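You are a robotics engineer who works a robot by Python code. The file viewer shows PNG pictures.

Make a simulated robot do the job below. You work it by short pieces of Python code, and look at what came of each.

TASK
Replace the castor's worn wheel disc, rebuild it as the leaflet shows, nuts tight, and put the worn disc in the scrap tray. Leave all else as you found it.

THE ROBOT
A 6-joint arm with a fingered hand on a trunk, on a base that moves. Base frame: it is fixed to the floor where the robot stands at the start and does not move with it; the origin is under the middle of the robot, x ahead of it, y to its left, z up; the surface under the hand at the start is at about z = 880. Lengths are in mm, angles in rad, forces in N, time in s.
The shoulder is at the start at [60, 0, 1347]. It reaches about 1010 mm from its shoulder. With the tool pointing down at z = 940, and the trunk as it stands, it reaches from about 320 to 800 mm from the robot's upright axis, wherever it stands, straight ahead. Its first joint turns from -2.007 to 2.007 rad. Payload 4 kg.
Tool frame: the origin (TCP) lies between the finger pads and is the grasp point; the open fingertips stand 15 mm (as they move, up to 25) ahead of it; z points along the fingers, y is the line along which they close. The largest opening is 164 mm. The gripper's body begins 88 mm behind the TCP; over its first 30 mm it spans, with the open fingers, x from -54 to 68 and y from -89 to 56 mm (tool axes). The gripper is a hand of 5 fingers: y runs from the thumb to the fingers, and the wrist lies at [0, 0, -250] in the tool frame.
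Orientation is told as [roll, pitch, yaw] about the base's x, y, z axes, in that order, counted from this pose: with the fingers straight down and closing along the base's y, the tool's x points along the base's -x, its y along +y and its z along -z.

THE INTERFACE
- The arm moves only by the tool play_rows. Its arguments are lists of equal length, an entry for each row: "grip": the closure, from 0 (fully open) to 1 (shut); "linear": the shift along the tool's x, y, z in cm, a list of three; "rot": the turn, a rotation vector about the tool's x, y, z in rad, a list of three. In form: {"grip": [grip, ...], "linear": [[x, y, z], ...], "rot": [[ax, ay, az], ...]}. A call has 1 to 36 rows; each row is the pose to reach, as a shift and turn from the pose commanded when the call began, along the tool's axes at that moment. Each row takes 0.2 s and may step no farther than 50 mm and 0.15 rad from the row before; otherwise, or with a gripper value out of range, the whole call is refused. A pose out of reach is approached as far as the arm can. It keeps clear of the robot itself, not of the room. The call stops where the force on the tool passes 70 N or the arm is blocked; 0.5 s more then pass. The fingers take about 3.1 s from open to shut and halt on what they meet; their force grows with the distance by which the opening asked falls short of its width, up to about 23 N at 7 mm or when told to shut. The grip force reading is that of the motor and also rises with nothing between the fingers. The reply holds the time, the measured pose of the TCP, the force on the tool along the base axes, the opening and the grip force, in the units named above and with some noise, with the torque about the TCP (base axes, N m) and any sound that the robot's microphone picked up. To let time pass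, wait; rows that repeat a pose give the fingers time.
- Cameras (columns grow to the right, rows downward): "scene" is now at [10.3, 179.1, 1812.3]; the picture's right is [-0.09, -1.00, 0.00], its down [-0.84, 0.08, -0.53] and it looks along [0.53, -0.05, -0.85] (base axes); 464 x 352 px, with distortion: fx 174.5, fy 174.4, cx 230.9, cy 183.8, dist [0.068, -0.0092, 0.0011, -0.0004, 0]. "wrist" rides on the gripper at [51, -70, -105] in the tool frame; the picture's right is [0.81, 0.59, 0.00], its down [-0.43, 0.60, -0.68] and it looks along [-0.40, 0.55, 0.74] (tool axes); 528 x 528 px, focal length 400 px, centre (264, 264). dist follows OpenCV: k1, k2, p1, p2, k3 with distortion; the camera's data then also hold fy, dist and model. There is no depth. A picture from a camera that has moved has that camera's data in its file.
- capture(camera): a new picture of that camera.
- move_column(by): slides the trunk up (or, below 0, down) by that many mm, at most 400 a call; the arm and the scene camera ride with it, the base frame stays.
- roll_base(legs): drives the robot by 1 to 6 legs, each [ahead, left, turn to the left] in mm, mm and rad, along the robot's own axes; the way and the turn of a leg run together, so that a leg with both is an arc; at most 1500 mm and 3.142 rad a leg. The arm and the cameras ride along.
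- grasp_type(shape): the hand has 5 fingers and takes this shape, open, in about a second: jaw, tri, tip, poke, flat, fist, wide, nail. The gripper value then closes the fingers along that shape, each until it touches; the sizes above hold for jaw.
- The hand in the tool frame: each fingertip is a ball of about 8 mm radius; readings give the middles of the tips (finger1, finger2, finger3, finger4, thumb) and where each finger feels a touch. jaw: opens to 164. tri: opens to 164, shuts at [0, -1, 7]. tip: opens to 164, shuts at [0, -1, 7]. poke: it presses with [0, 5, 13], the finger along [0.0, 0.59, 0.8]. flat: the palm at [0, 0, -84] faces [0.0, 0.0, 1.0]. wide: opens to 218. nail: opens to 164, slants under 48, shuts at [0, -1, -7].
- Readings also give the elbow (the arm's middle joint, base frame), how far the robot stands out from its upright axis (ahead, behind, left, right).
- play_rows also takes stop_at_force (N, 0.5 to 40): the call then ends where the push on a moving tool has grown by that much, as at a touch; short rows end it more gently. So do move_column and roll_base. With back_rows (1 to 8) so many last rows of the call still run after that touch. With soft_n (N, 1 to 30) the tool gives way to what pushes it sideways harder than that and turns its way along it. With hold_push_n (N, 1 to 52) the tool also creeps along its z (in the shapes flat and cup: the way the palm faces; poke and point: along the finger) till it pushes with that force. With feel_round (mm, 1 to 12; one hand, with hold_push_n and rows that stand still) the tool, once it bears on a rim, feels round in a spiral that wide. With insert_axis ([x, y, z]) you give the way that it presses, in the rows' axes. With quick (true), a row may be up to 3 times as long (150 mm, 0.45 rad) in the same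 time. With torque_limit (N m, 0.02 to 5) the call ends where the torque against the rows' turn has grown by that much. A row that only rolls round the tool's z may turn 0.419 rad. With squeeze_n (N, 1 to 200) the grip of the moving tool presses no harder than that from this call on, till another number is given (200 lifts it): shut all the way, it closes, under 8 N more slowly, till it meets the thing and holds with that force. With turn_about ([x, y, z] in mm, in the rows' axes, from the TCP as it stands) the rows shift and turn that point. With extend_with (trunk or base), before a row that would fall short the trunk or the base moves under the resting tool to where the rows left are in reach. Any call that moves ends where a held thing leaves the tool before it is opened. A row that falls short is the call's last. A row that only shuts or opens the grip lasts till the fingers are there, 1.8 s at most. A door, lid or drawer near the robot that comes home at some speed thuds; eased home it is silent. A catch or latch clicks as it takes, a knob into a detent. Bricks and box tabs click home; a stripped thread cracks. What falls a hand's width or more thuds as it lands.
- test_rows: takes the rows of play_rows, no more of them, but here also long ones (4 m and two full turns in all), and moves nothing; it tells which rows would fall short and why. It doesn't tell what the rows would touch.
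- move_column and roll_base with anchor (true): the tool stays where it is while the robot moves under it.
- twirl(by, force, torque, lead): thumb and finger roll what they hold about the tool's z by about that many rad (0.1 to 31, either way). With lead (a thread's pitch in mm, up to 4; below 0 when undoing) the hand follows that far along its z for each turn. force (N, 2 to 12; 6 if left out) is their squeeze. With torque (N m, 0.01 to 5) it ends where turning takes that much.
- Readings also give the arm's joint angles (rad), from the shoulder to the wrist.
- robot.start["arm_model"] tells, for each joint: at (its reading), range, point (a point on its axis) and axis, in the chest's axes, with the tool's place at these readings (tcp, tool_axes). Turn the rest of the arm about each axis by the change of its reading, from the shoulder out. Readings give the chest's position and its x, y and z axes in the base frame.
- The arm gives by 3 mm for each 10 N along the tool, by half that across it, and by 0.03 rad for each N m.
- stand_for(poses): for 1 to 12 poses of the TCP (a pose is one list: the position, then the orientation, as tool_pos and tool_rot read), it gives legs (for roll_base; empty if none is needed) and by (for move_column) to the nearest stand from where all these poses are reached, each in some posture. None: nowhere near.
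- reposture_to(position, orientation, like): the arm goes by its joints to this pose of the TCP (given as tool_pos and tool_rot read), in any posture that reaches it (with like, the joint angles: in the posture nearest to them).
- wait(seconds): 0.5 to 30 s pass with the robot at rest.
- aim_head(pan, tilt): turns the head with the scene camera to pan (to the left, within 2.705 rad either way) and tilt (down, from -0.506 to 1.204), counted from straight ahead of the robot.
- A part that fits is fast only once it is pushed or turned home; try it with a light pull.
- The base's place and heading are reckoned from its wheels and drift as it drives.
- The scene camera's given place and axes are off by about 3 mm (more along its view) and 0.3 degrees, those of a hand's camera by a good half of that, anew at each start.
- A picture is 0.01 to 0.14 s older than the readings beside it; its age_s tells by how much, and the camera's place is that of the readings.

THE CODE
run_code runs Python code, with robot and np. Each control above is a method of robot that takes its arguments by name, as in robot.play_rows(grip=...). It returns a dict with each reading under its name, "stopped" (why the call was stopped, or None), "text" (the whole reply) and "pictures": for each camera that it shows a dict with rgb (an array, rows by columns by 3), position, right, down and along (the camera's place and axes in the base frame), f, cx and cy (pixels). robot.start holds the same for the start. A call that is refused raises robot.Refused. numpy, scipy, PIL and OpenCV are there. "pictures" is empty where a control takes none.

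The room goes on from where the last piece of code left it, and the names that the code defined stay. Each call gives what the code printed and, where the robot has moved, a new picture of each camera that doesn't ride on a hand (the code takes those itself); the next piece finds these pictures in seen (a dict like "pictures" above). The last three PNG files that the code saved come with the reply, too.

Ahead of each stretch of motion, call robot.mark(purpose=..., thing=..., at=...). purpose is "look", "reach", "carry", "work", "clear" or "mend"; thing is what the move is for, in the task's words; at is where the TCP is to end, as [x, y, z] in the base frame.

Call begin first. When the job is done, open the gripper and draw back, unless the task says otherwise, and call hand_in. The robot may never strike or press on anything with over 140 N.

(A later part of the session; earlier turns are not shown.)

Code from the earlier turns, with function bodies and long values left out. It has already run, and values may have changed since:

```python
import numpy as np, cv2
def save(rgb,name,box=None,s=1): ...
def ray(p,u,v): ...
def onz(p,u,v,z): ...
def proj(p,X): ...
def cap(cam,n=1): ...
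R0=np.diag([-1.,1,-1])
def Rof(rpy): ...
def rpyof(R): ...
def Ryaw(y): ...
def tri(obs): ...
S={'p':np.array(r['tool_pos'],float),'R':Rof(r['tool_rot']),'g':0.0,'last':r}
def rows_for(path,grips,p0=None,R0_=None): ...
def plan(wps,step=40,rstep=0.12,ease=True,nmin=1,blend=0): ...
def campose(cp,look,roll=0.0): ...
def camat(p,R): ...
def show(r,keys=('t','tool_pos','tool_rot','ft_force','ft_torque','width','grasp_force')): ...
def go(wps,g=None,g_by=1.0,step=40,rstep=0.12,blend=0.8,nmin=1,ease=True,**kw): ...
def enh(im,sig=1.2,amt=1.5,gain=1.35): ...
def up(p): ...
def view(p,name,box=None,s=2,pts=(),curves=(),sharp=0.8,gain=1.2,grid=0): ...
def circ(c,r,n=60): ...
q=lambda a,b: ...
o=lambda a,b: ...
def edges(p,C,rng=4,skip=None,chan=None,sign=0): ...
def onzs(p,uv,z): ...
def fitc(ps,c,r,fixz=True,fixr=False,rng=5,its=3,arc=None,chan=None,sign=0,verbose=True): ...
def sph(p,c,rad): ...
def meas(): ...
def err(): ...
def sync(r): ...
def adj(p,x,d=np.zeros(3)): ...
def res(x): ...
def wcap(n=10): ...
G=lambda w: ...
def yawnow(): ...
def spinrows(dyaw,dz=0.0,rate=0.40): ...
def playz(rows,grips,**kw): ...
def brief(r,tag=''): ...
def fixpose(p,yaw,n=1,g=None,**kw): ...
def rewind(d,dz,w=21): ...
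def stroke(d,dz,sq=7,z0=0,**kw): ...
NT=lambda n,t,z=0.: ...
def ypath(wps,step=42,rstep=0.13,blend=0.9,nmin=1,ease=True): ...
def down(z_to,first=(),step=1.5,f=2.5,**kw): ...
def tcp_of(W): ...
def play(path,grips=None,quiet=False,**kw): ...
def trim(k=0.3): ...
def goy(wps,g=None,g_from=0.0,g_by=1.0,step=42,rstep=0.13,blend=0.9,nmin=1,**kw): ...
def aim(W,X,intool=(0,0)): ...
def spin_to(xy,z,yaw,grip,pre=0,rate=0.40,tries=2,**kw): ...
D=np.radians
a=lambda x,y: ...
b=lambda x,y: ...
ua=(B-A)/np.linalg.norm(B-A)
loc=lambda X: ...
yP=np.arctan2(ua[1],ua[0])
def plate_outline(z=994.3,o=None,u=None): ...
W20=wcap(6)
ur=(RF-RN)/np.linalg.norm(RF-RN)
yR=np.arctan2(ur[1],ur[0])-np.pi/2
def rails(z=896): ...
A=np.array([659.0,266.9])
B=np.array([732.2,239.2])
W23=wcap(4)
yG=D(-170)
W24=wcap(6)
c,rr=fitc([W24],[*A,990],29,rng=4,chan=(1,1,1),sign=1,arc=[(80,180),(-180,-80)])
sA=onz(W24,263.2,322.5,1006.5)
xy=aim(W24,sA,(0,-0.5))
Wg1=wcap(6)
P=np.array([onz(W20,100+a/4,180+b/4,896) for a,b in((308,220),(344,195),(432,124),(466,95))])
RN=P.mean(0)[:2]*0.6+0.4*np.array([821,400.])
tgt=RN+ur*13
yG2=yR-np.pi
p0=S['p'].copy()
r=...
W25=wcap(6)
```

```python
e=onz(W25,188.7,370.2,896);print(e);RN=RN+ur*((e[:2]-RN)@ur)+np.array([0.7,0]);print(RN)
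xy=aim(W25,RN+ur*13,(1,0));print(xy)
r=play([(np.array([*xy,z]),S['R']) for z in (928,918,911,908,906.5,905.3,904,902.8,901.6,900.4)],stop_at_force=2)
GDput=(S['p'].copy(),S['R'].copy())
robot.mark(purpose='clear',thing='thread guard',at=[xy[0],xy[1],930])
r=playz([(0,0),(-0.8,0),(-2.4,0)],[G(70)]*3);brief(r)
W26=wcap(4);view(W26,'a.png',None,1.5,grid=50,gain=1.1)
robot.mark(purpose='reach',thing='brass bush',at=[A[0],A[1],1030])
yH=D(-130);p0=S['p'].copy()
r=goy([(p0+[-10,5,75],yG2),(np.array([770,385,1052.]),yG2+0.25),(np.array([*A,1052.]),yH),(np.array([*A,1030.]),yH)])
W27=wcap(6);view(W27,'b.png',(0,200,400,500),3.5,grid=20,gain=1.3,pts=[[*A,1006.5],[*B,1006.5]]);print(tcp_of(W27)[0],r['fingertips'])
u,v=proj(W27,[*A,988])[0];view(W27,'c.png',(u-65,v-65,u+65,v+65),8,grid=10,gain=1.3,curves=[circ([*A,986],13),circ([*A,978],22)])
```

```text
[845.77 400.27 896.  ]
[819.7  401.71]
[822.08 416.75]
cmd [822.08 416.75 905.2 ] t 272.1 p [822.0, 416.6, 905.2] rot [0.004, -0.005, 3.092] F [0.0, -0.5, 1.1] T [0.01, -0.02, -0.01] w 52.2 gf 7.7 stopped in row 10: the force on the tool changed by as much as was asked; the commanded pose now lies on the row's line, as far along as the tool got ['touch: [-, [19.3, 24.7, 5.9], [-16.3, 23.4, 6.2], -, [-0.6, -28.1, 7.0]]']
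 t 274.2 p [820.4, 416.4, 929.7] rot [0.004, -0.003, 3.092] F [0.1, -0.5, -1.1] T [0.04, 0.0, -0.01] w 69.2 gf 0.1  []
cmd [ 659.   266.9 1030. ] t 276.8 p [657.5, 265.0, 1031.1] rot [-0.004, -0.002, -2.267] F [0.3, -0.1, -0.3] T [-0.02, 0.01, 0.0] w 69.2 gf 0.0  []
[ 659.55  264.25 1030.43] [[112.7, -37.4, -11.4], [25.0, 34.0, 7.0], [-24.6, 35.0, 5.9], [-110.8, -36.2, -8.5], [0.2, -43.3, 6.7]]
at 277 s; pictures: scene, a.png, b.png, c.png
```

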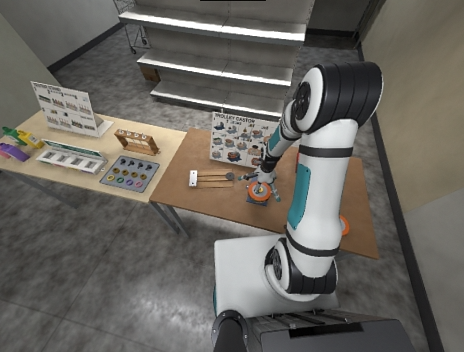

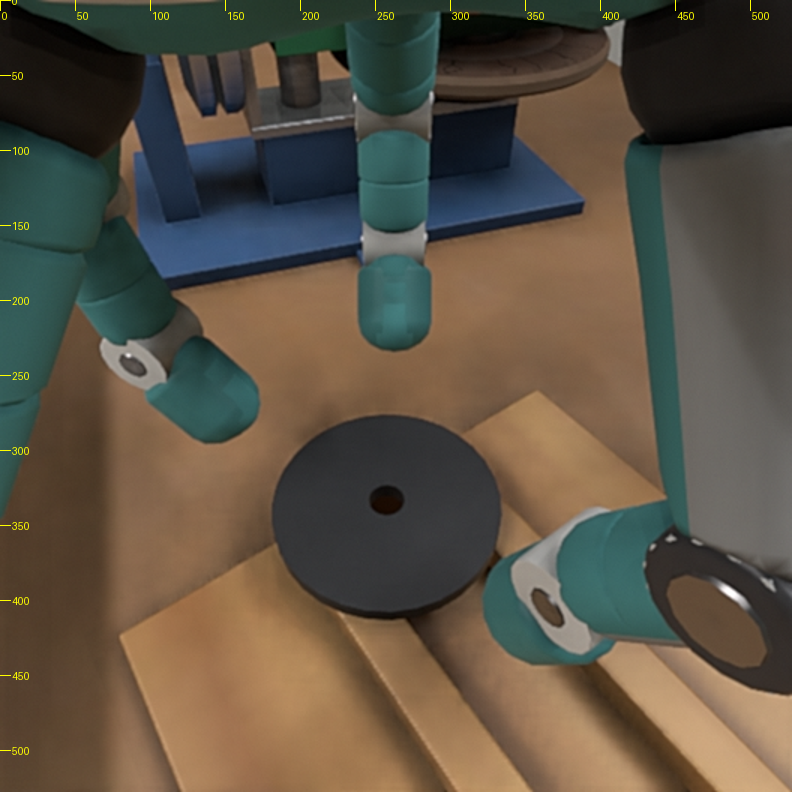

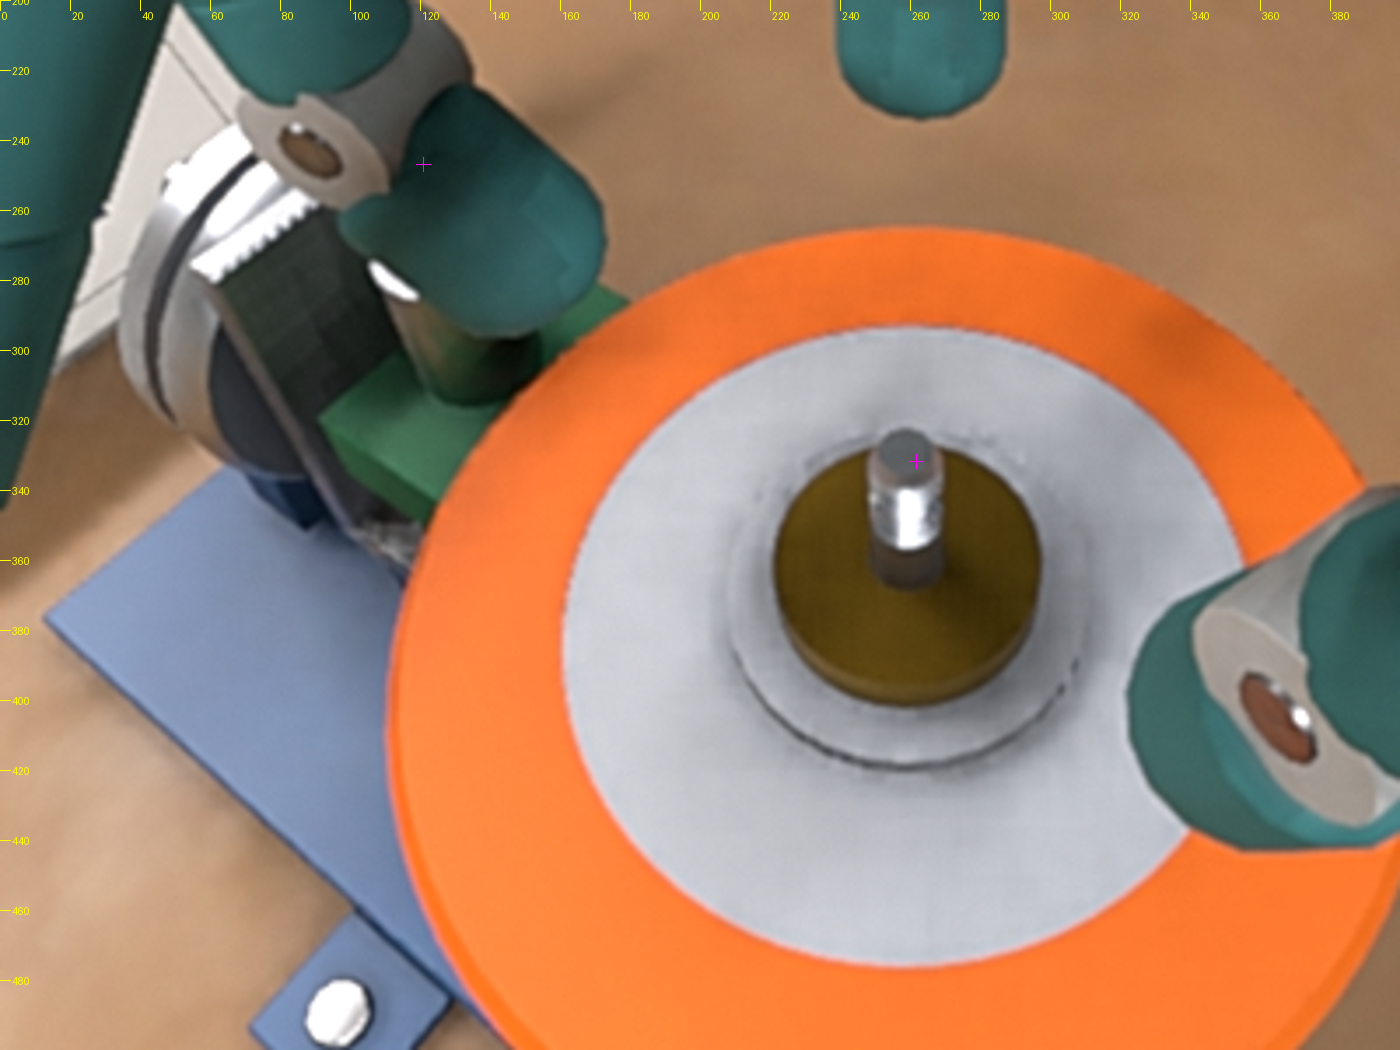

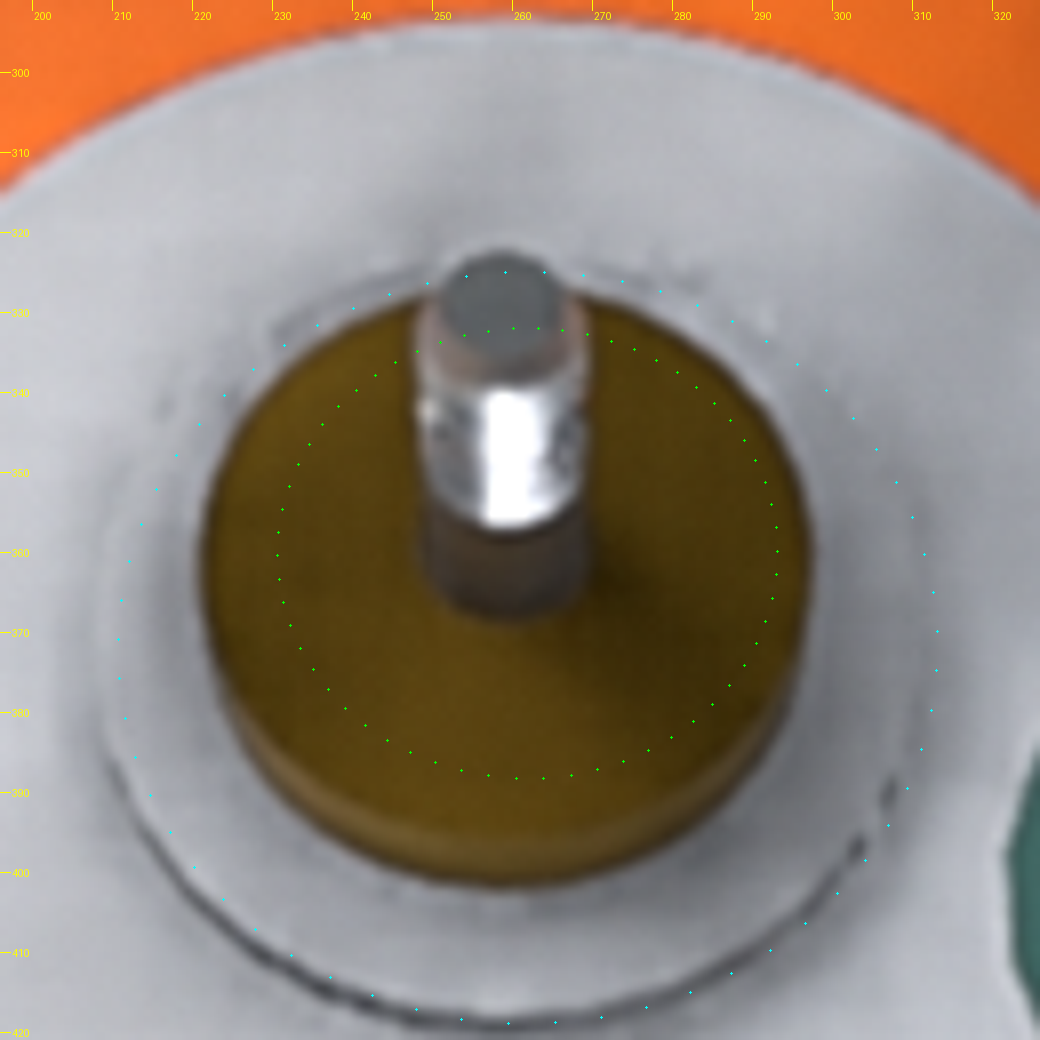

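```python
sA=onz(W27,258.6,328.6,1006.5);print(sA)
c,rr=fitc([W27],[*sA[:2],986],16,rng=3,chan=(0,0,1),sign=1,arc=[(80,160),(-160,-80)])
xy=aim(W27,sA,(0,-0.3));print(xy)
r=play([(np.array([*xy,z]),S['R']) for z in (1022,1012,1003,997,994.5,992.6)],[G(56),G(46),G(43),G(43),G(43),G(43)],stop_at_force=2.5)
r=playz([(0,0)]*3,[1.0]*3,squeeze_n=6);brief(r);print(r['fingertips'])
Wb0=wcap(6);view(Wb0,'a.png',(160,200,380,400),4,grid=20,gain=1.4)
robot.mark(purpose='carry',thing='brass bush',at=[xy[0],xy[1],1046])
r=play([(S['p']+[0,0,dz],S['R']) for dz in (1.5,4,8,13,19,26,33,40,47,53)],1.0,stop_at_force=6);print(r['fingertips'])
Wb1=wcap(6);view(Wb1,'b.png',None,2,grid=50,gain=1.4)
```

```text
[ 660.55  265.84 1006.5 ]
circle [660.05 267.33 986.  ] r 15.94 n 54 inl 54 med 0.02
[660.24 268.3 ]
cmd [660.24 268.3  992.6 ] t 278.9 p [660.2, 268.0, 993.7] rot [-0.004, -0.002, -2.269] F [-0.2, 0.5, -0.4] T [0.0, 0.02, 0.0] w 42.9 gf 0.1  []
 t 280.6 p [660.4, 267.3, 993.9] rot [-0.002, -0.002, -2.267] F [-0.7, -0.1, 3.9] T [-0.01, 0.03, 0.05] w 23.6 gf 5.9  ['touch: [-, [7.7, 11.6, 9.9], [-7.7, 13.2, 9.2], -, [0.3, -14.6, 8.7]]']
[[97.7, -32.2, 0.8], [13.3, 18.5, 7.8], [-12.9, 19.5, 7.9], [-101.9, -32.3, -2.1], [0.1, -20.6, 8.0]]
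cmd [ 660.24  268.3  1045.6 ] t 283.5 p [660.1, 267.4, 1046.7] rot [-0.002, -0.002, -2.267] F [0.0, 1.5, -1.3] T [0.01, 0.0, 0.03] w 23.1 gf 6.1  ['touch: [-, [15.7, 14.4, 15.7], [-13.1, 16.3, 16.0], -, [2.4, -18.4, 14.5]]']
[[89.3, -29.9, 4.8], [13.3, 18.5, 7.8], [-12.9, 19.5, 7.9], [-89.2, -29.5, 4.9], [-0.2, -20.7, 7.3]]
at 283 s; pictures: scene, a.png, b.png
```

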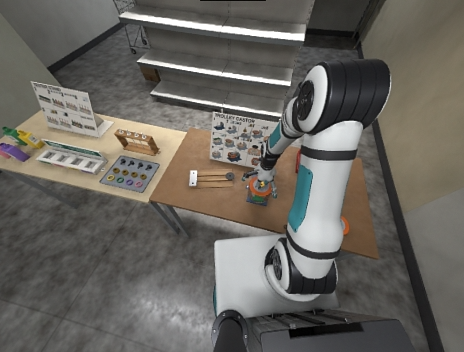

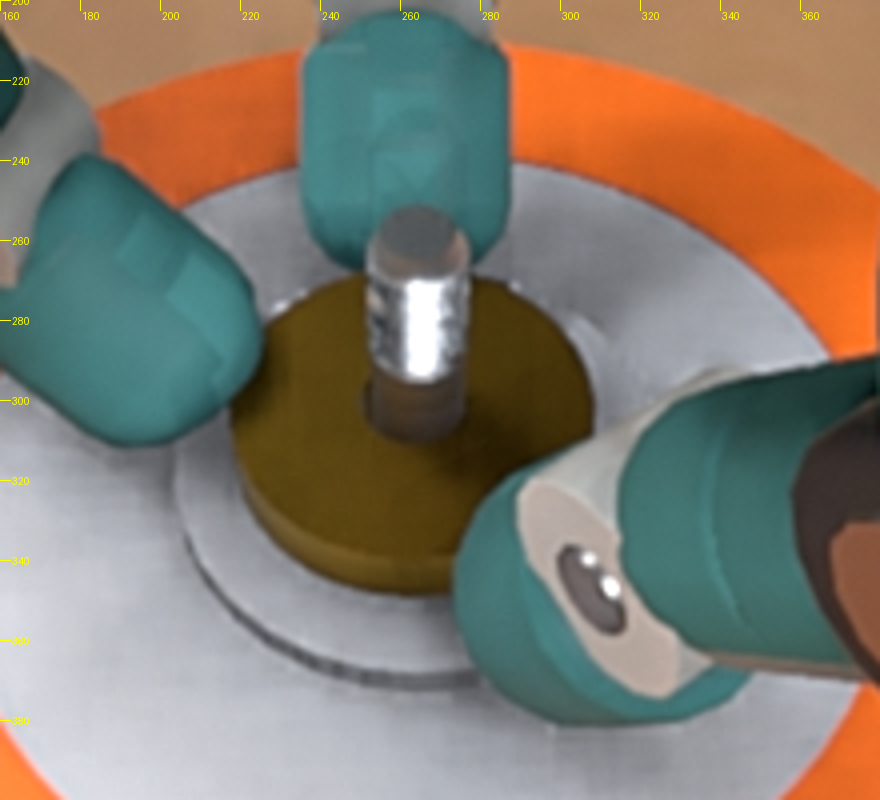

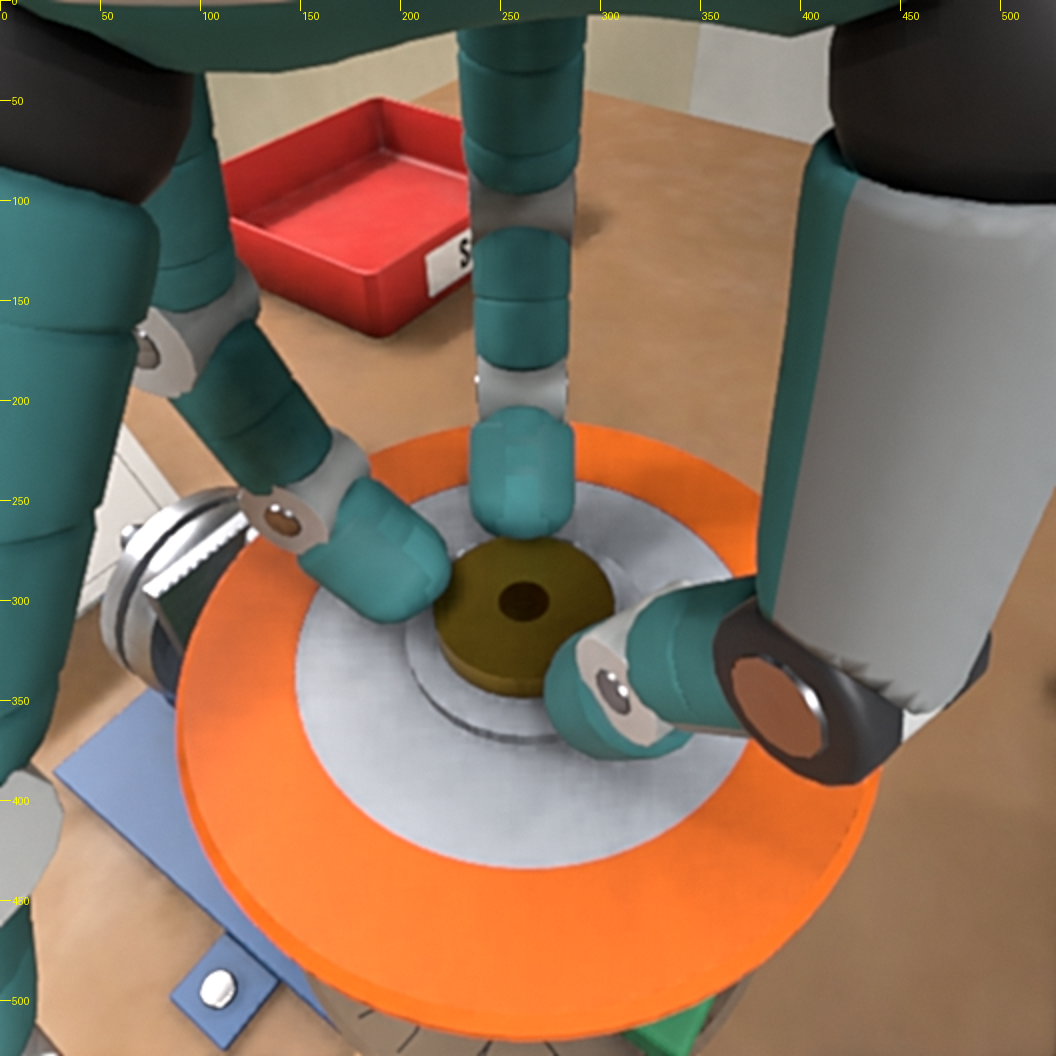

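```python
def tool_cam(W):
    """the same picture with the camera expressed in an upright frame at the TCP (z up, TCP at 0)"""
    p,R=tcp_of(W);M=R0@R.T;q=dict(W)
    q['position']=M@(W['position']-p)
    for k in('right','down','along'): q[k]=M@W[k]
    return q
def discfit(W,z=-19.5): return fitc([tool_cam(W)],[0,0,z],42.9,fixz=False,fixr=True,rng=10,chan=(1,0,-1),sign=1,its=4)
discfit(Wb0);discfit(Wb1)
r=robot.wait(seconds=1.5);S['last']=r;print(r['text'])
Wb2=wcap(6);discfit(Wb2)
```

```text
circle [  0.92  -0.37 -18.51] r 42.90 n 85 inl 84 med 0.05
circle [  0.87  -0.08 -18.67] r 42.90 n 85 inl 83 med 0.07
t: 285.0
tool_pos: [660.2, 267.3, 1046.5]
tool_rot: [-0.004, -0.002, -2.269]
ft_force: [-0.1, 0.5, -1.6]
mean force: [0.14, -0.01, -1.72]
ft_torque: [0.01, -0.02, 0.03]
width: 23.1
grasp_force: 5.7
shape: tip
fingertips: [[89.3, -29.9, 4.8], [13.3, 18.5, 7.8], [-12.9, 19.5, 7.9], [-89.2, -29.5, 4.9], [-0.2, -20.7, 7.3]]
touch: [-, [15.4, 14.8, 14.6], [-14.4, 15.7, 16.1], -, [1.7, -18.3, 14.5]]
joint angles: [0.077, 0.49, 0.0, 2.182, 0.005, 0.469, 0.614]
elbow: [441.6, 285.2, 1643.8]
trunk travel left (down, up): [-875.0, 115.0]
robot x, y, heading: [178.6, 297.9, -0.0]
stands out: [543.0, 339.0, 312.0, 313.0]
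chest position: [182.7, 299.9, 1346.5]
chest axes: [[1.0, -0.001, -0.0014], [0.001, 1.0, -0.0007], [0.0014, 0.0007, 1.0]]
head pan, tilt: [-0.094, 1.012]
circle [  0.87  -0.07 -18.69] r 42.90 n 85 inl 83 med 0.07
at 285 s; pictures: scene
```

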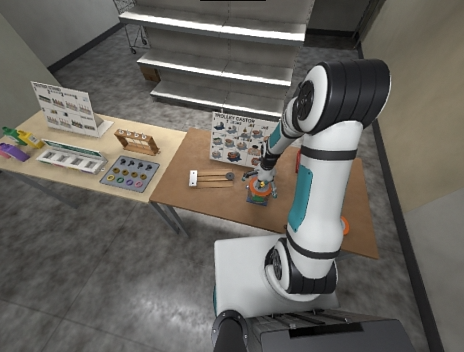

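```python
DS=NT(450,690);print(DS)
robot.mark(purpose='carry',thing='upper wheel disc with its bush',at=[DS[0],DS[1],912])
p0=S['p'].copy()
r=goy([(p0+[0,20,6],yH),(np.array([658,440,1045.]),yH),(DS+[0,0,990],yH),(DS+[0,0,930],yH)],step=24,blend=1.5)
assert not r['stopped']
Wb3=wcap(4);discfit(Wb3)
r=down(903,first=(925,921,918),step=1.3,f=2.5);print(r['fingertips'])
UDput=(S['p'].copy(),S['R'].copy())
Wb4=wcap(4);discfit(Wb4);view(Wb4,'a.png',None,2,grid=50,gain=1.1)
```

```text
[657.36 496.74   0.  ]
cmd [657.36 496.74 930.  ] t 288.2 p [655.9, 495.8, 928.0] rot [-0.004, -0.004, -2.269] F [0.2, -0.8, -1.6] T [0.03, 0.01, 0.0] w 23.1 gf 6.0  ['touch: [-, [15.7, 14.3, 15.3], [-14.3, 16.1, 15.4], -, [2.2, -18.8, 13.7]]']
circle [  0.79   0.08 -18.88] r 42.90 n 85 inl 83 med 0.08
cmd [657.36 496.74 909.3 ] t 291.1 p [655.9, 495.1, 909.3] rot [-0.002, -0.002, -2.269] F [-1.2, 0.0, -1.8] T [-0.01, 0.02, -0.01] w 23.1 gf 6.1 stopped in row 12: the force on the tool changed by as much as was asked; the commanded pose now lies on the row's line, as far along as the tool got ['touch: [-, [15.9, 13.7, 14.7], [-13.7, 15.9, 15.8], -, [1.3, -18.8, 14.5]]']
[[89.3, -29.9, 4.8], [13.3, 18.5, 7.8], [-12.9, 19.5, 7.9], [-89.2, -29.5, 4.9], [-0.2, -20.7, 7.3]]
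circle [  0.78   0.04 -18.85] r 42.90 n 85 inl 83 med 0.08
at 291 s; pictures: scene, a.png
```

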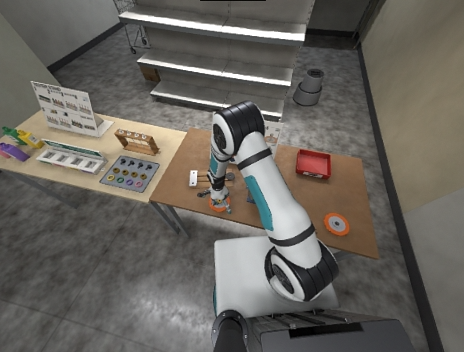

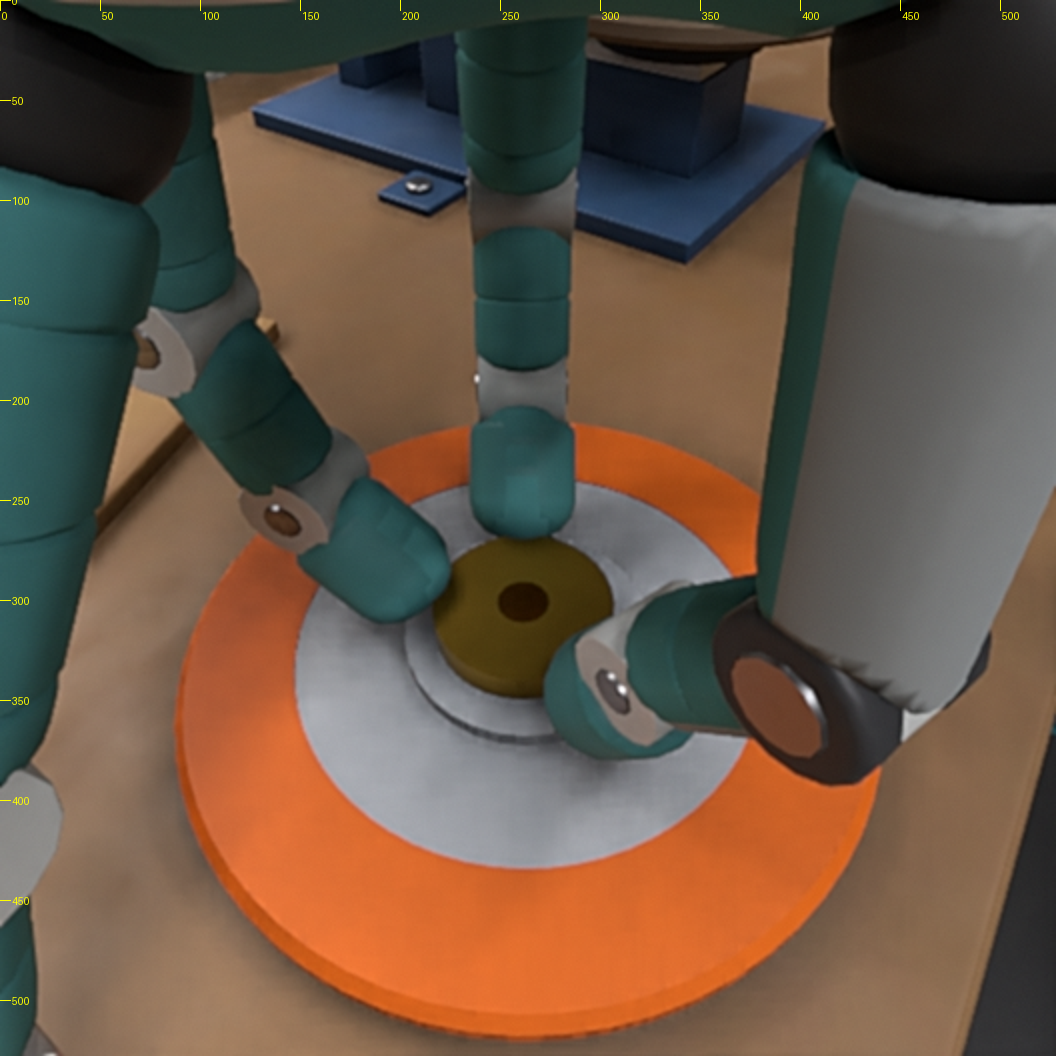

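```python
robot.mark(purpose='clear',thing='upper wheel disc',at=[657,497,935])
r=playz([(0.08,0),(0.08,0),(-0.8,0),(-2.6,0)],[1.0,G(44),G(44),G(44)]);brief(r)
W28=wcap(4);UDc,_=fitc([W28],[656,496,891],42.9,fixz=False,fixr=True,rng=8,chan=(1,0,-1),sign=1)
robot.mark(purpose='reach',thing='upper sleeve',at=[B[0],B[1],1030])
yS=D(-218);p0=S['p'].copy()
r=goy([(p0+[0,-5,70],yH-0.15),(np.array([690,390,1052.]),yH-0.7),(np.array([*B,1052.]),yS),(np.array([*B,1030.]),yS)],g=G(30))
W29=wcap(6);view(W29,'a.png',None,2.5,grid=50,gain=1.3,pts=[[*A,1006.5],[*B,1006.5]]);print(tcp_of(W29)[0],r['fingertips'])
u,v=proj(W29,[*B,990])[0];view(W29,'b.png',(u-50,v-55,u+50,v+55),9,grid=10,gain=1.3,curves=[circ([*B,990],9),circ([*B,963],9)])
```

```text
t 292.9 p [654.8, 495.8, 935.5] rot [-0.002, -0.002, -2.269] F [0.1, -0.4, 0.0] T [0.01, 0.0, 0.01] w 44.0 gf 0.1  []
circle [654.44 494.09 887.98] r 42.90 n 104 inl 103 med 0.06
cmd [ 732.2  239.2 1030. ] t 296.1 p [732.4, 238.8, 1029.6] rot [0.007, -0.003, 2.481] F [-1.4, -0.5, 0.9] T [0.04, -0.03, 0.01] w 29.5 gf 0.1  []
[ 732.04  236.9  1029.06] [[110.1, -35.9, -8.4], [12.9, 17.7, 6.1], [-13.1, 18.2, 6.6], [-112.8, -37.4, -11.1], [-0.1, -22.2, 5.7]]
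at 296 s; pictures: scene, a.png, b.png
```

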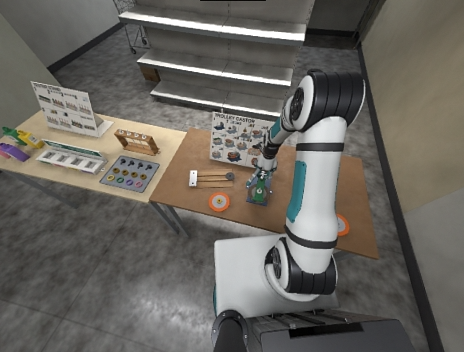

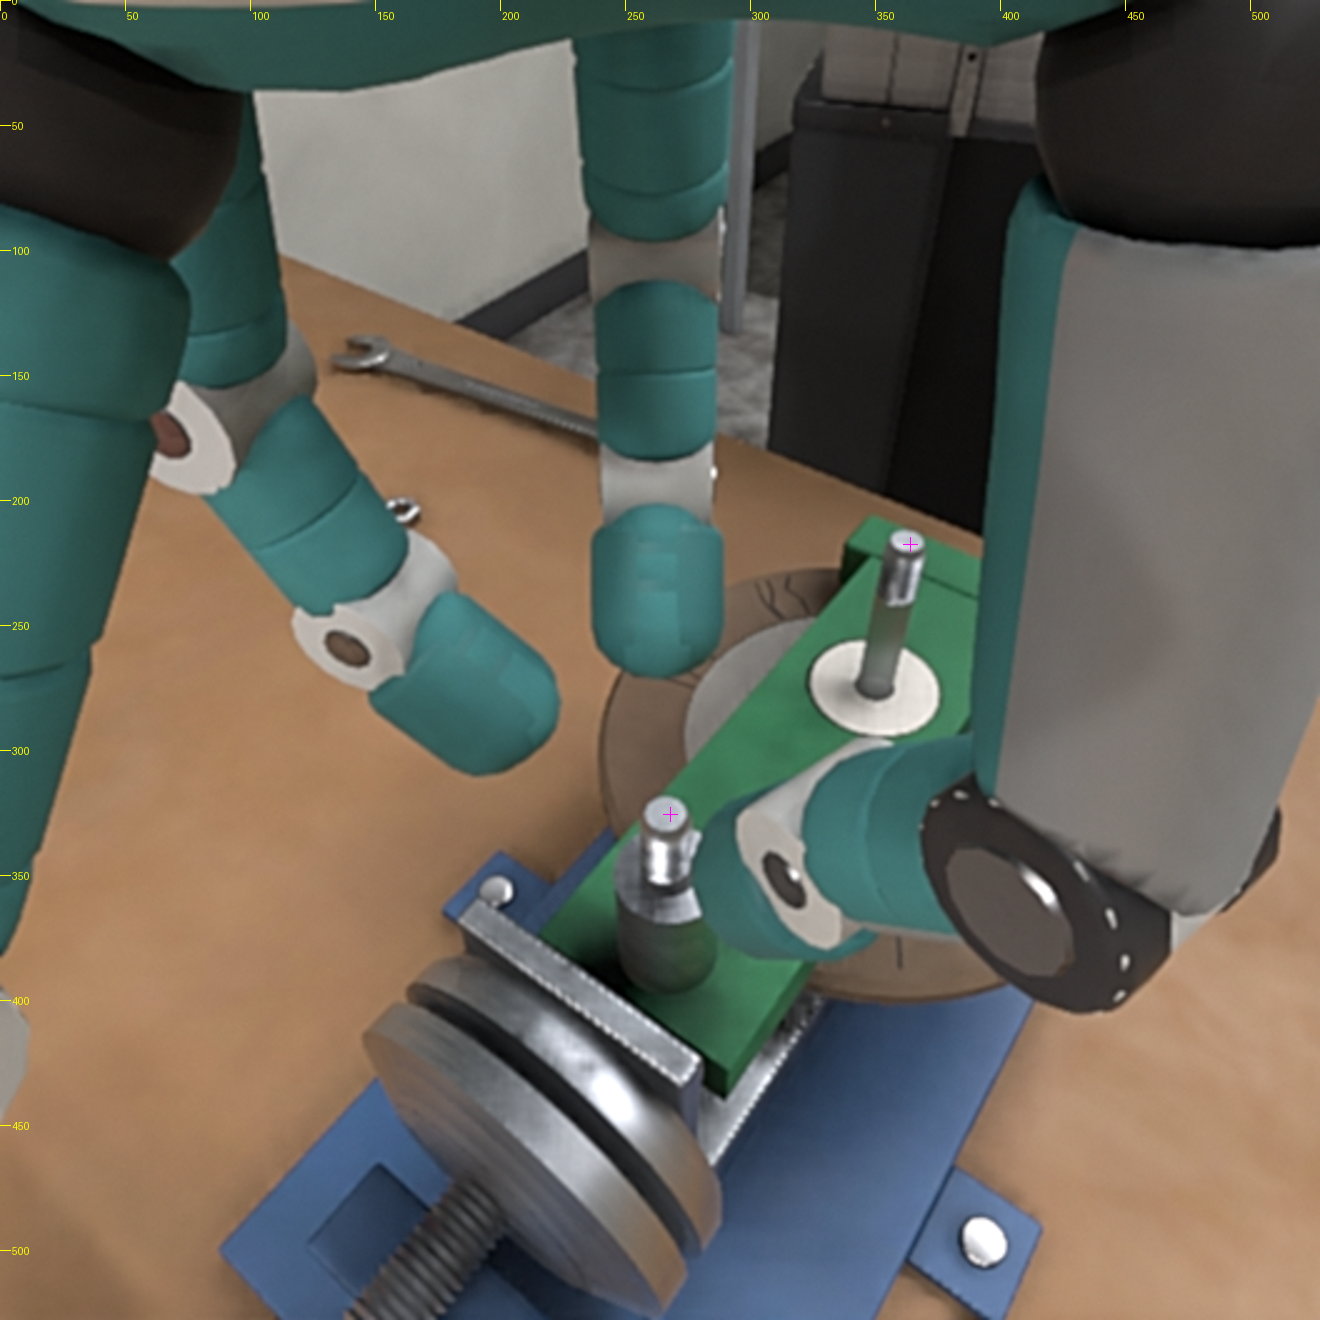

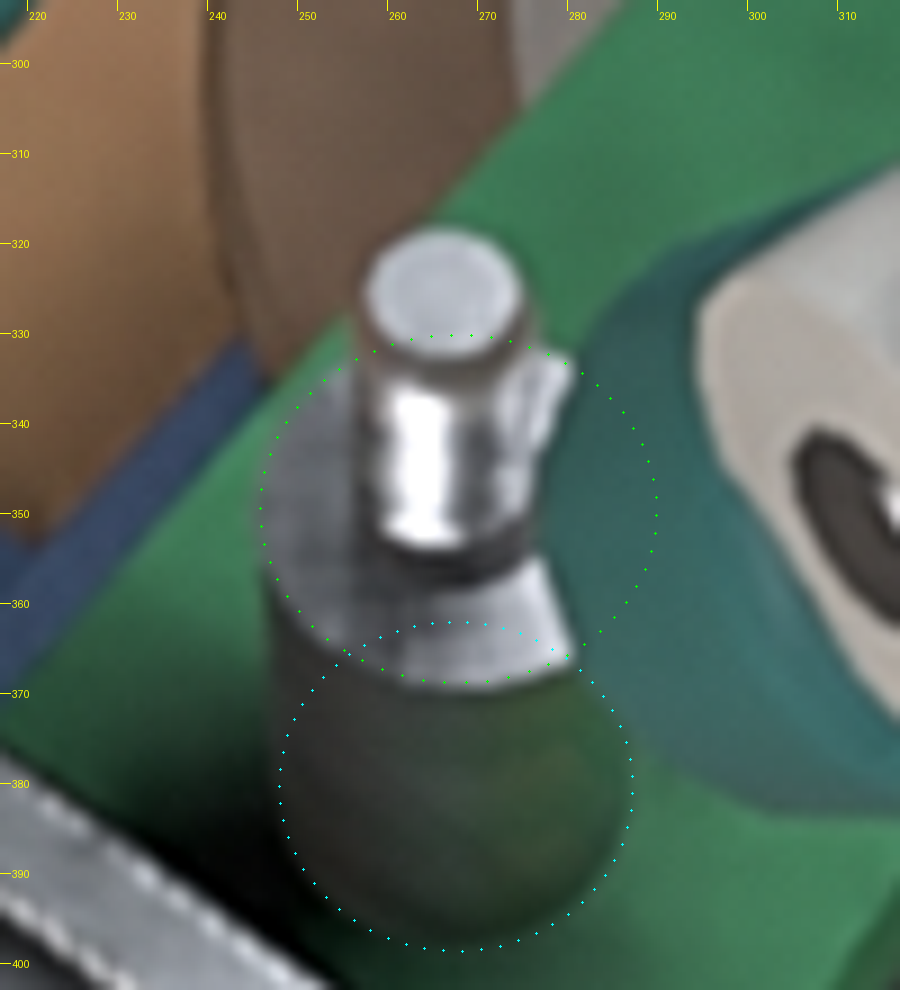

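```python
sB=onz(W29,266.3,325.5,1006.5);sA=onz(W29,361.7,216.5,1006.5);print(sA,sB,np.linalg.norm(sB-sA))
xy=aim(W29,sB,(0,0));print(xy)
r=play([(np.array([*xy,z]),S['R']) for z in (1022,1012,1003,996,991.5,989)],G(28),stop_at_force=2.5)
assert not r['stopped']
r=playz([(0,0)]*2,[1.0]*2,squeeze_n=7);brief(r);print(r['fingertips'])
Ws0=wcap(4)
SLs=NT(620,262)
robot.mark(purpose='carry',thing='upper sleeve',at=[SLs[0],SLs[1],905])
r=play([(S['p']+[0,0,dz],S['R']) for dz in (1.5,4,9,16,24,32,40,48,54)],1.0,stop_at_force=6);print(r['fingertips'])
Ws1=wcap(4);view(Ws1,'a.png',None,2,grid=50,gain=1.4)
```

```text
[ 658.35  265.52 1006.5 ] [ 732.18  238.46 1006.5 ] 78.63869690355197
[732.34 240.76]
cmd [732.34 240.76 989.  ] t 298.3 p [731.8, 240.9, 989.6] rot [0.007, -0.001, 2.482] F [-0.1, 0.1, 0.2] T [0.01, 0.01, -0.01] w 28.7 gf 0.1  []
 t 300.0 p [731.5, 240.5, 989.3] rot [0.007, -0.001, 2.482] F [-0.1, -0.7, -1.1] T [-0.02, -0.01, -0.02] w 13.7 gf 5.0  ['touch: [-, [3.6, 6.6, 5.9], [-3.8, 7.2, 7.7], -, [0.3, -9.0, 6.3]]']
[[99.5, -32.8, -1.7], [9.9, 12.2, 4.8], [-7.6, 11.6, 6.9], [-100.8, -33.2, 0.2], [-0.1, -15.6, 6.1]]
cmd [ 732.34  240.76 1043.  ] t 303.0 p [732.4, 241.0, 1043.5] rot [0.007, -0.001, 2.482] F [0.9, -0.1, -1.4] T [-0.01, -0.04, -0.01] w 13.8 gf 4.6  ['touch: [-, [4.1, 6.7, 7.2], [-4.4, 7.1, 7.6], -, [-0.4, -9.0, 6.7]]']
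[[94.2, -31.0, 2.9], [9.9, 12.2, 4.8], [-7.6, 11.6, 6.9], [-100.8, -33.2, 0.2], [-0.1, -15.6, 6.1]]
at 303 s; pictures: scene, a.png
```

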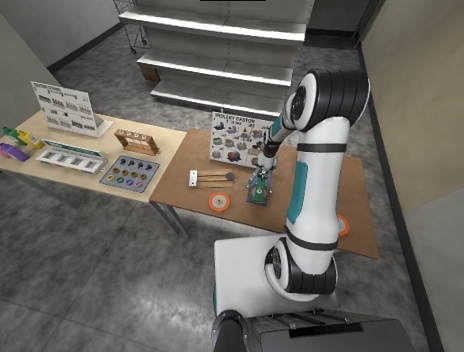

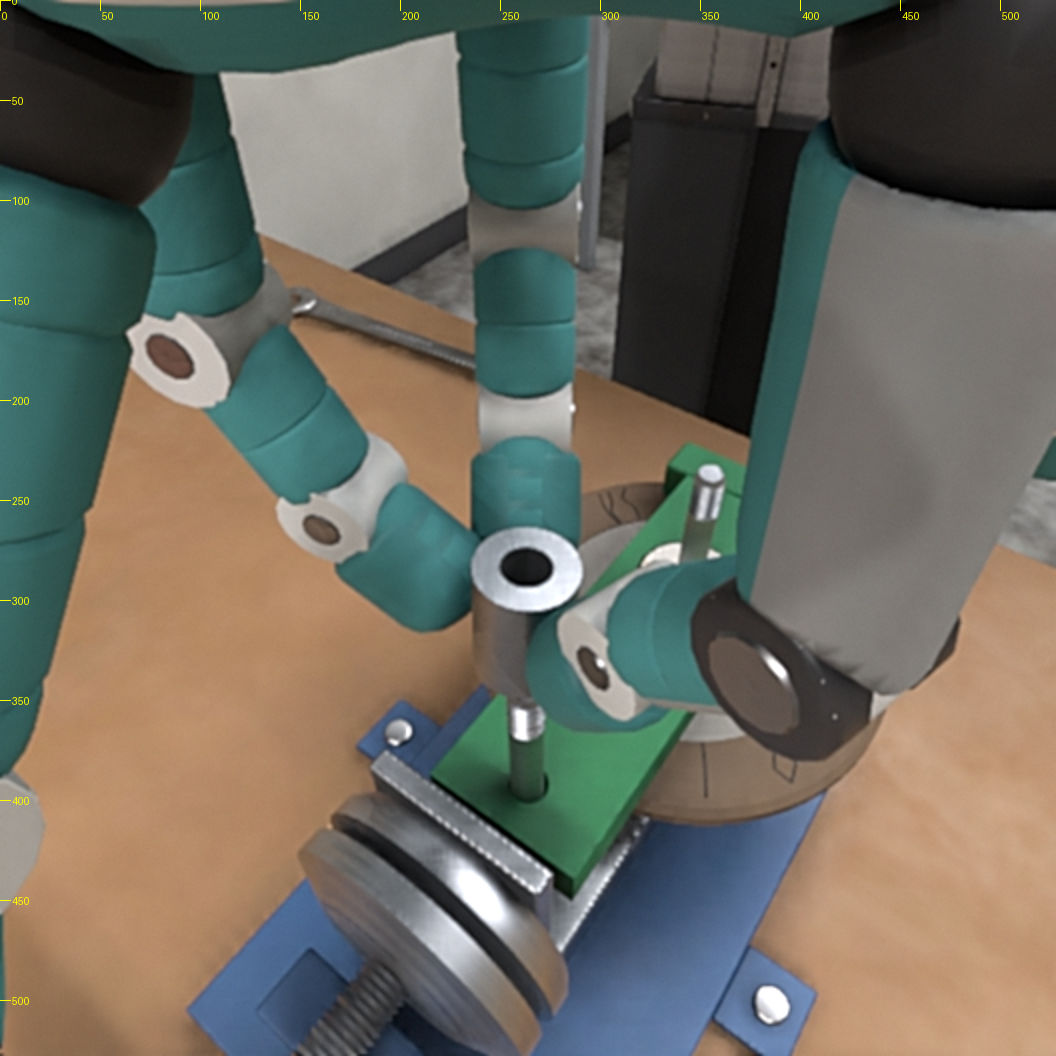

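```python
p0=S['p'].copy()
r=goy([(NT(612,330,1046),yS),(SLs+[0,0,995],yS),(SLs+[0,0,920],yS)])
assert not r['stopped']
r=down(898,first=(914,910.5,908.5),step=1.2,f=2)
r=playz([(0.05,0)],[1.0])
SLput=(S['p'].copy(),S['R'].copy())
robot.mark(purpose='clear',thing='upper sleeve',at=[SLs[0],SLs[1],935])
r=playz([(0,0),(-0.8,0),(-2.8,0)],[G(30)]*3);brief(r)
W30=wcap(4);view(W30,'a.png',None,1.5,grid=50,gain=1.1,curves=[circ(SLs+[0,0,906],9)])
yK=yP-np.pi
BR=A+ua*42+np.array([np.cos(yK+np.pi/2),np.sin(yK+np.pi/2)])*3
robot.mark(purpose='reach',thing='green brake',at=[BR[0],BR[1],1032])
p0=S['p'].copy()
r=goy([(p0+[3,10,70],yS),(NT(590,370,1048),yK-0.1),(np.array([*BR,1048.]),yK),(np.array([*BR,1032.]),yK)],g=G(66))
W31=wcap(6);view(W31,'b.png',None,2.5,grid=50,gain=1.3,pts=[[*A,1006.5],[*B,1006.5]]);print(tcp_of(W31)[0],r['fingertips'])
```

```text
cmd [672.24  36.36 920.  ] t 305.9 p [671.7, 37.3, 921.3] rot [0.002, -0.001, 2.482] F [0.5, 0.5, 0.2] T [0.0, 0.01, 0.0] w 13.9 gf 4.7  ['touch: [-, [4.0, 7.4, 6.6], [-3.4, 6.8, 7.3], -, [0.3, -9.7, 5.3]]']
cmd [672.24  36.36 903.1 ] t 308.5 p [672.0, 36.7, 903.1] rot [0.002, -0.001, 2.482] F [0.0, -0.3, 1.0] T [0.0, -0.04, 0.02] w 13.1 gf 5.3 stopped in row 10: the force on the tool changed by as much as was asked; the commanded pose now lies on the row's line, as far along as the tool got ['touch: [-, [3.5, 7.7, 6.9], [-3.7, 7.5, 6.6], -, [-0.1, -9.2, 5.5]]']
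 t 311.2 p [673.2, 36.9, 930.8] rot [0.002, 0.0, 2.482] F [0.6, -0.6, -0.2] T [0.01, 0.03, 0.0] w 30.3 gf 0.2  []
cmd [ 697.23  249.25 1032.  ] t 313.8 p [697.8, 249.8, 1031.1] rot [0.003, 0.0, 2.783] F [-0.1, 1.0, -1.1] T [-0.02, 0.02, -0.01] w 66.1 gf 0.0  []
[ 696.48  248.75 1030.41] [[112.4, -36.7, -10.9], [23.7, 33.3, 6.6], [-23.8, 33.3, 6.3], [-113.1, -37.4, -11.1], [-0.1, -41.1, 6.2]]
at 314 s; pictures: scene, a.png, b.png
```

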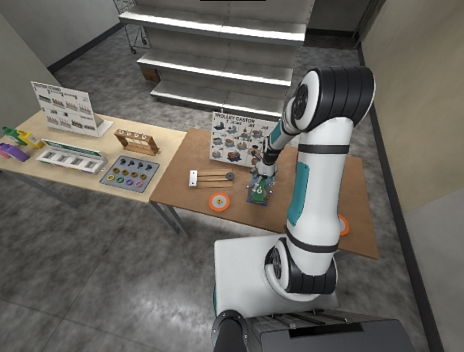

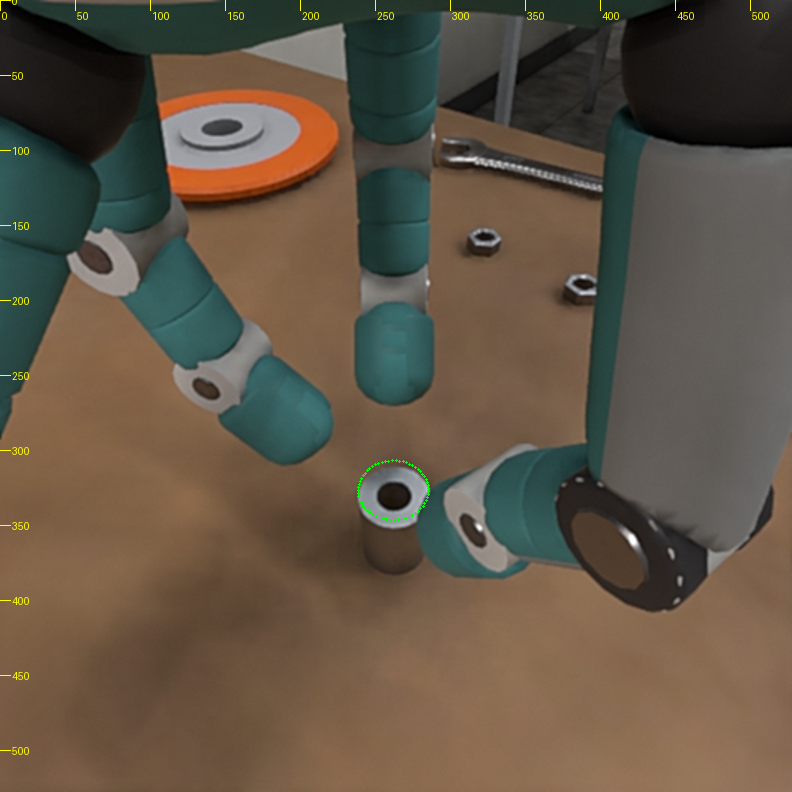

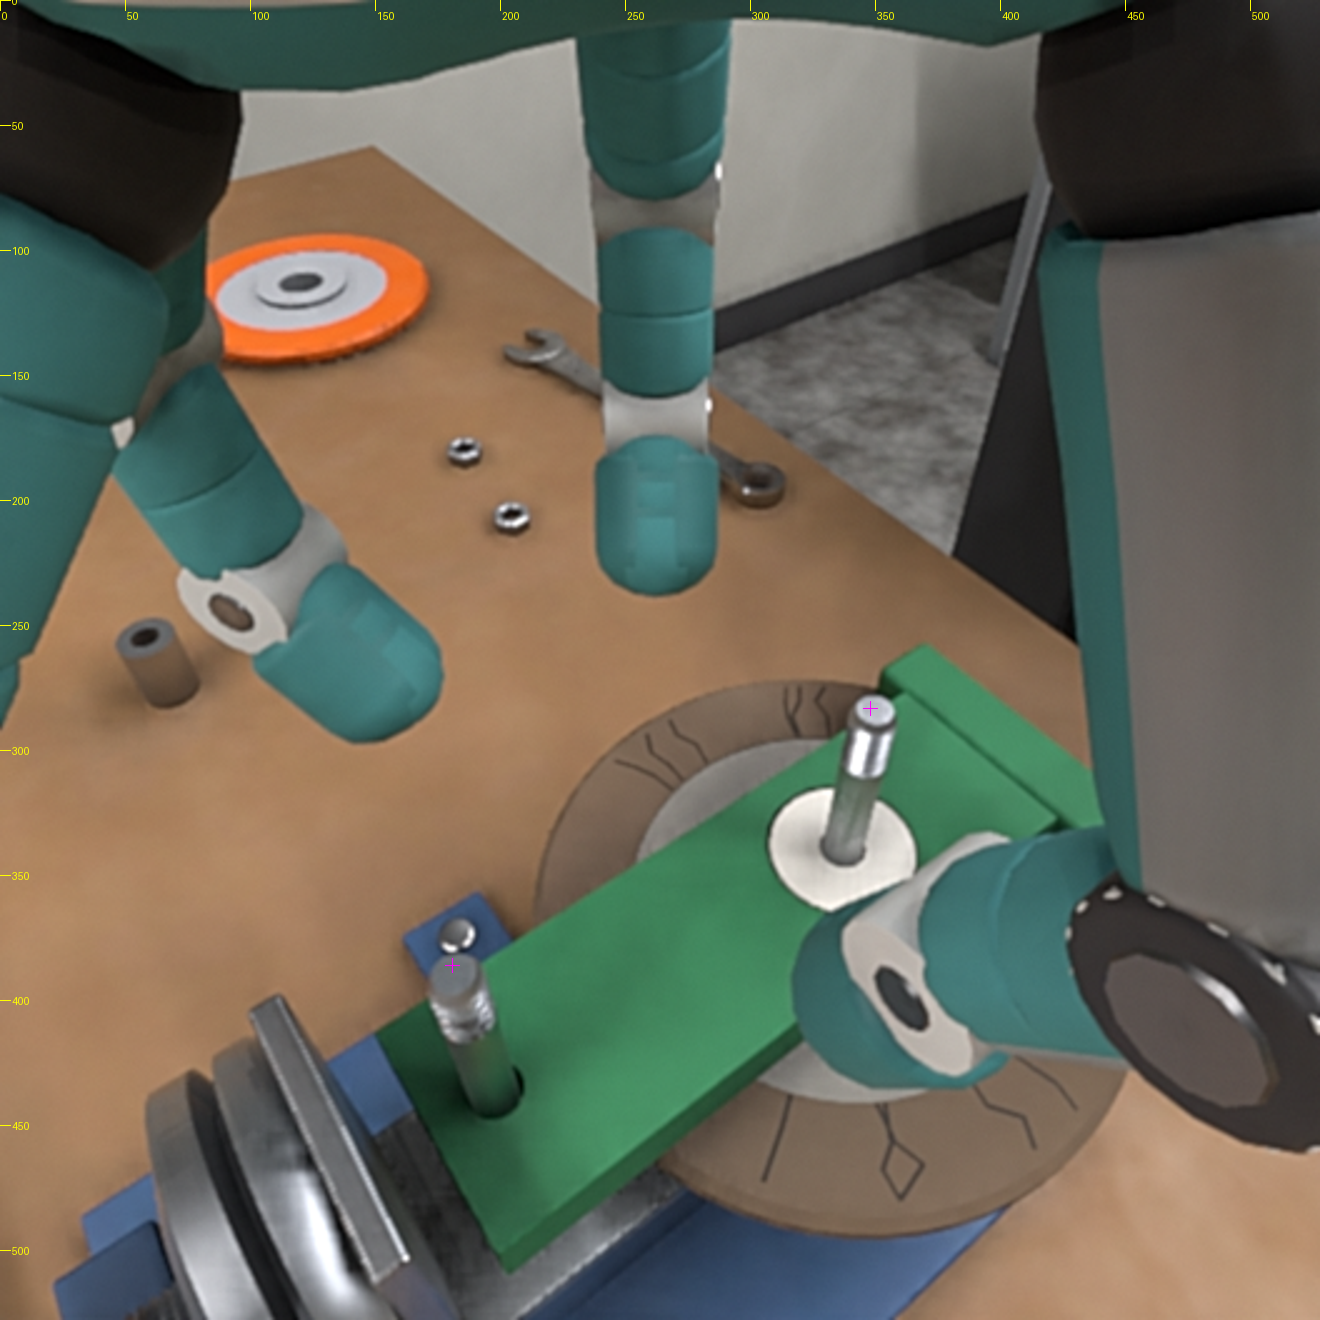

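```python
sA=onz(W31,350.3,283.8,1006.5);sB=onz(W31,182.6,390.3,1006.5);print(sA,sB,np.linalg.norm(sB-sA),np.degrees(np.arctan2(*(sB-sA)[[1,0]])))
ua=(B-A)/np.linalg.norm(B-A);ut=np.array([-ua[1],ua[0]])
loc2=lambda X,o=sA:np.array([(X[:2]-o[:2])@ua,(X[:2]-o[:2])@ut,X[2]])
for z in (962,964,966):
    print(z,[loc2(onz(W31,a/2.5,b/2.5,z)) for a,b in((376,1035),(505,1247),(900,692),(1057,820),(922,645),(880,673),(842,848),(495,1090))])
c,rr=fitc([W31],[*sA[:2],964],15,rng=4,chan=(1,0,1),sign=-1);print(loc2(c))
c,rr=fitc([W29],[658.35,265.52,964],15,rng=4,chan=(1,0,1),sign=-1);print(c[:2]-[658.35,265.52])
for z in (940,944,948):
    c,rr=fitc([W31],[*sA[:2],z],43,rng=8,chan=(1,0,-1),sign=1);print(loc2(c))
print('brake bottom corner',[loc2(onz(W31,510/2.5,1272/2.5,z)) for z in (948,951,954)])
view(W25,'a.png',(160,0,430,110),5.5,grid=20,gain=1.8)
view(W31,'b.png',(290,240,450,380),8,grid=10,gain=1.3)
```

```text
[ 658.74  267.71 1006.5 ] [ 733.01  240.61 1006.5 ] 79.06393760019178 -20.047534982475067
962 [array([ 91.32, -20.09, 962.  ]), array([ 89.27,  21.72, 962.  ]), array([-39.79, -23.42, 962.  ]), array([-41.14,  20.23, 962.  ]), array([-54.62, -30.98, 962.  ]), array([-40.18, -30.32, 962.  ]), array([ -0.82,  -0.56, 962.  ]), array([ 79.01,   0.31, 962.  ])]
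964 [array([ 91.33, -19.09, 964.  ]), array([ 89.3 ,  22.23, 964.  ]), array([-38.27, -22.39, 964.  ]), array([-39.61,  20.77, 964.  ]), array([-52.93, -29.86, 964.  ]), array([-38.66, -29.21, 964.  ]), array([  0.24,   0.21, 964.  ]), array([ 79.15,   1.07, 964.  ])]
966 [array([ 91.33, -18.1 , 966.  ]), array([ 89.32,  22.75, 966.  ]), array([-36.75, -21.35, 966.  ]), array([-38.08,  21.3 , 966.  ]), array([-51.24, -28.74, 966.  ]), array([-37.14, -28.1 , 966.  ]), array([  1.31,   0.98, 966.  ]), array([ 79.3 ,   1.83, 966.  ])]
circle [658.97 267.88 964.  ] r 14.33 n 90 inl 88 med 0.03
[  0.15   0.24 964.  ]
circle [658.27 266.29 964.  ] r 14.35 n 120 inl 117 med 0.05
[-0.08  0.77]
circle [656.12 266.99 940.  ] r 43.57 n 41 inl 34 med 0.07
[ -2.19  -1.59 940.  ]
circle [658.41 267.6  944.  ] r 42.67 n 39 inl 32 med 0.07
[ -0.26  -0.21 944.  ]
circle [660.99 269.56 948.  ] r 43.07 n 33 inl 26 med 0.08
[  1.45   2.53 948.  ]
brake bottom corner [array([ 90.21,  21.74, 948.  ]), array([ 90.23,  22.45, 951.  ]), array([ 90.25,  23.16, 954.  ])]
at 314 s; pictures: a.png, b.png
```

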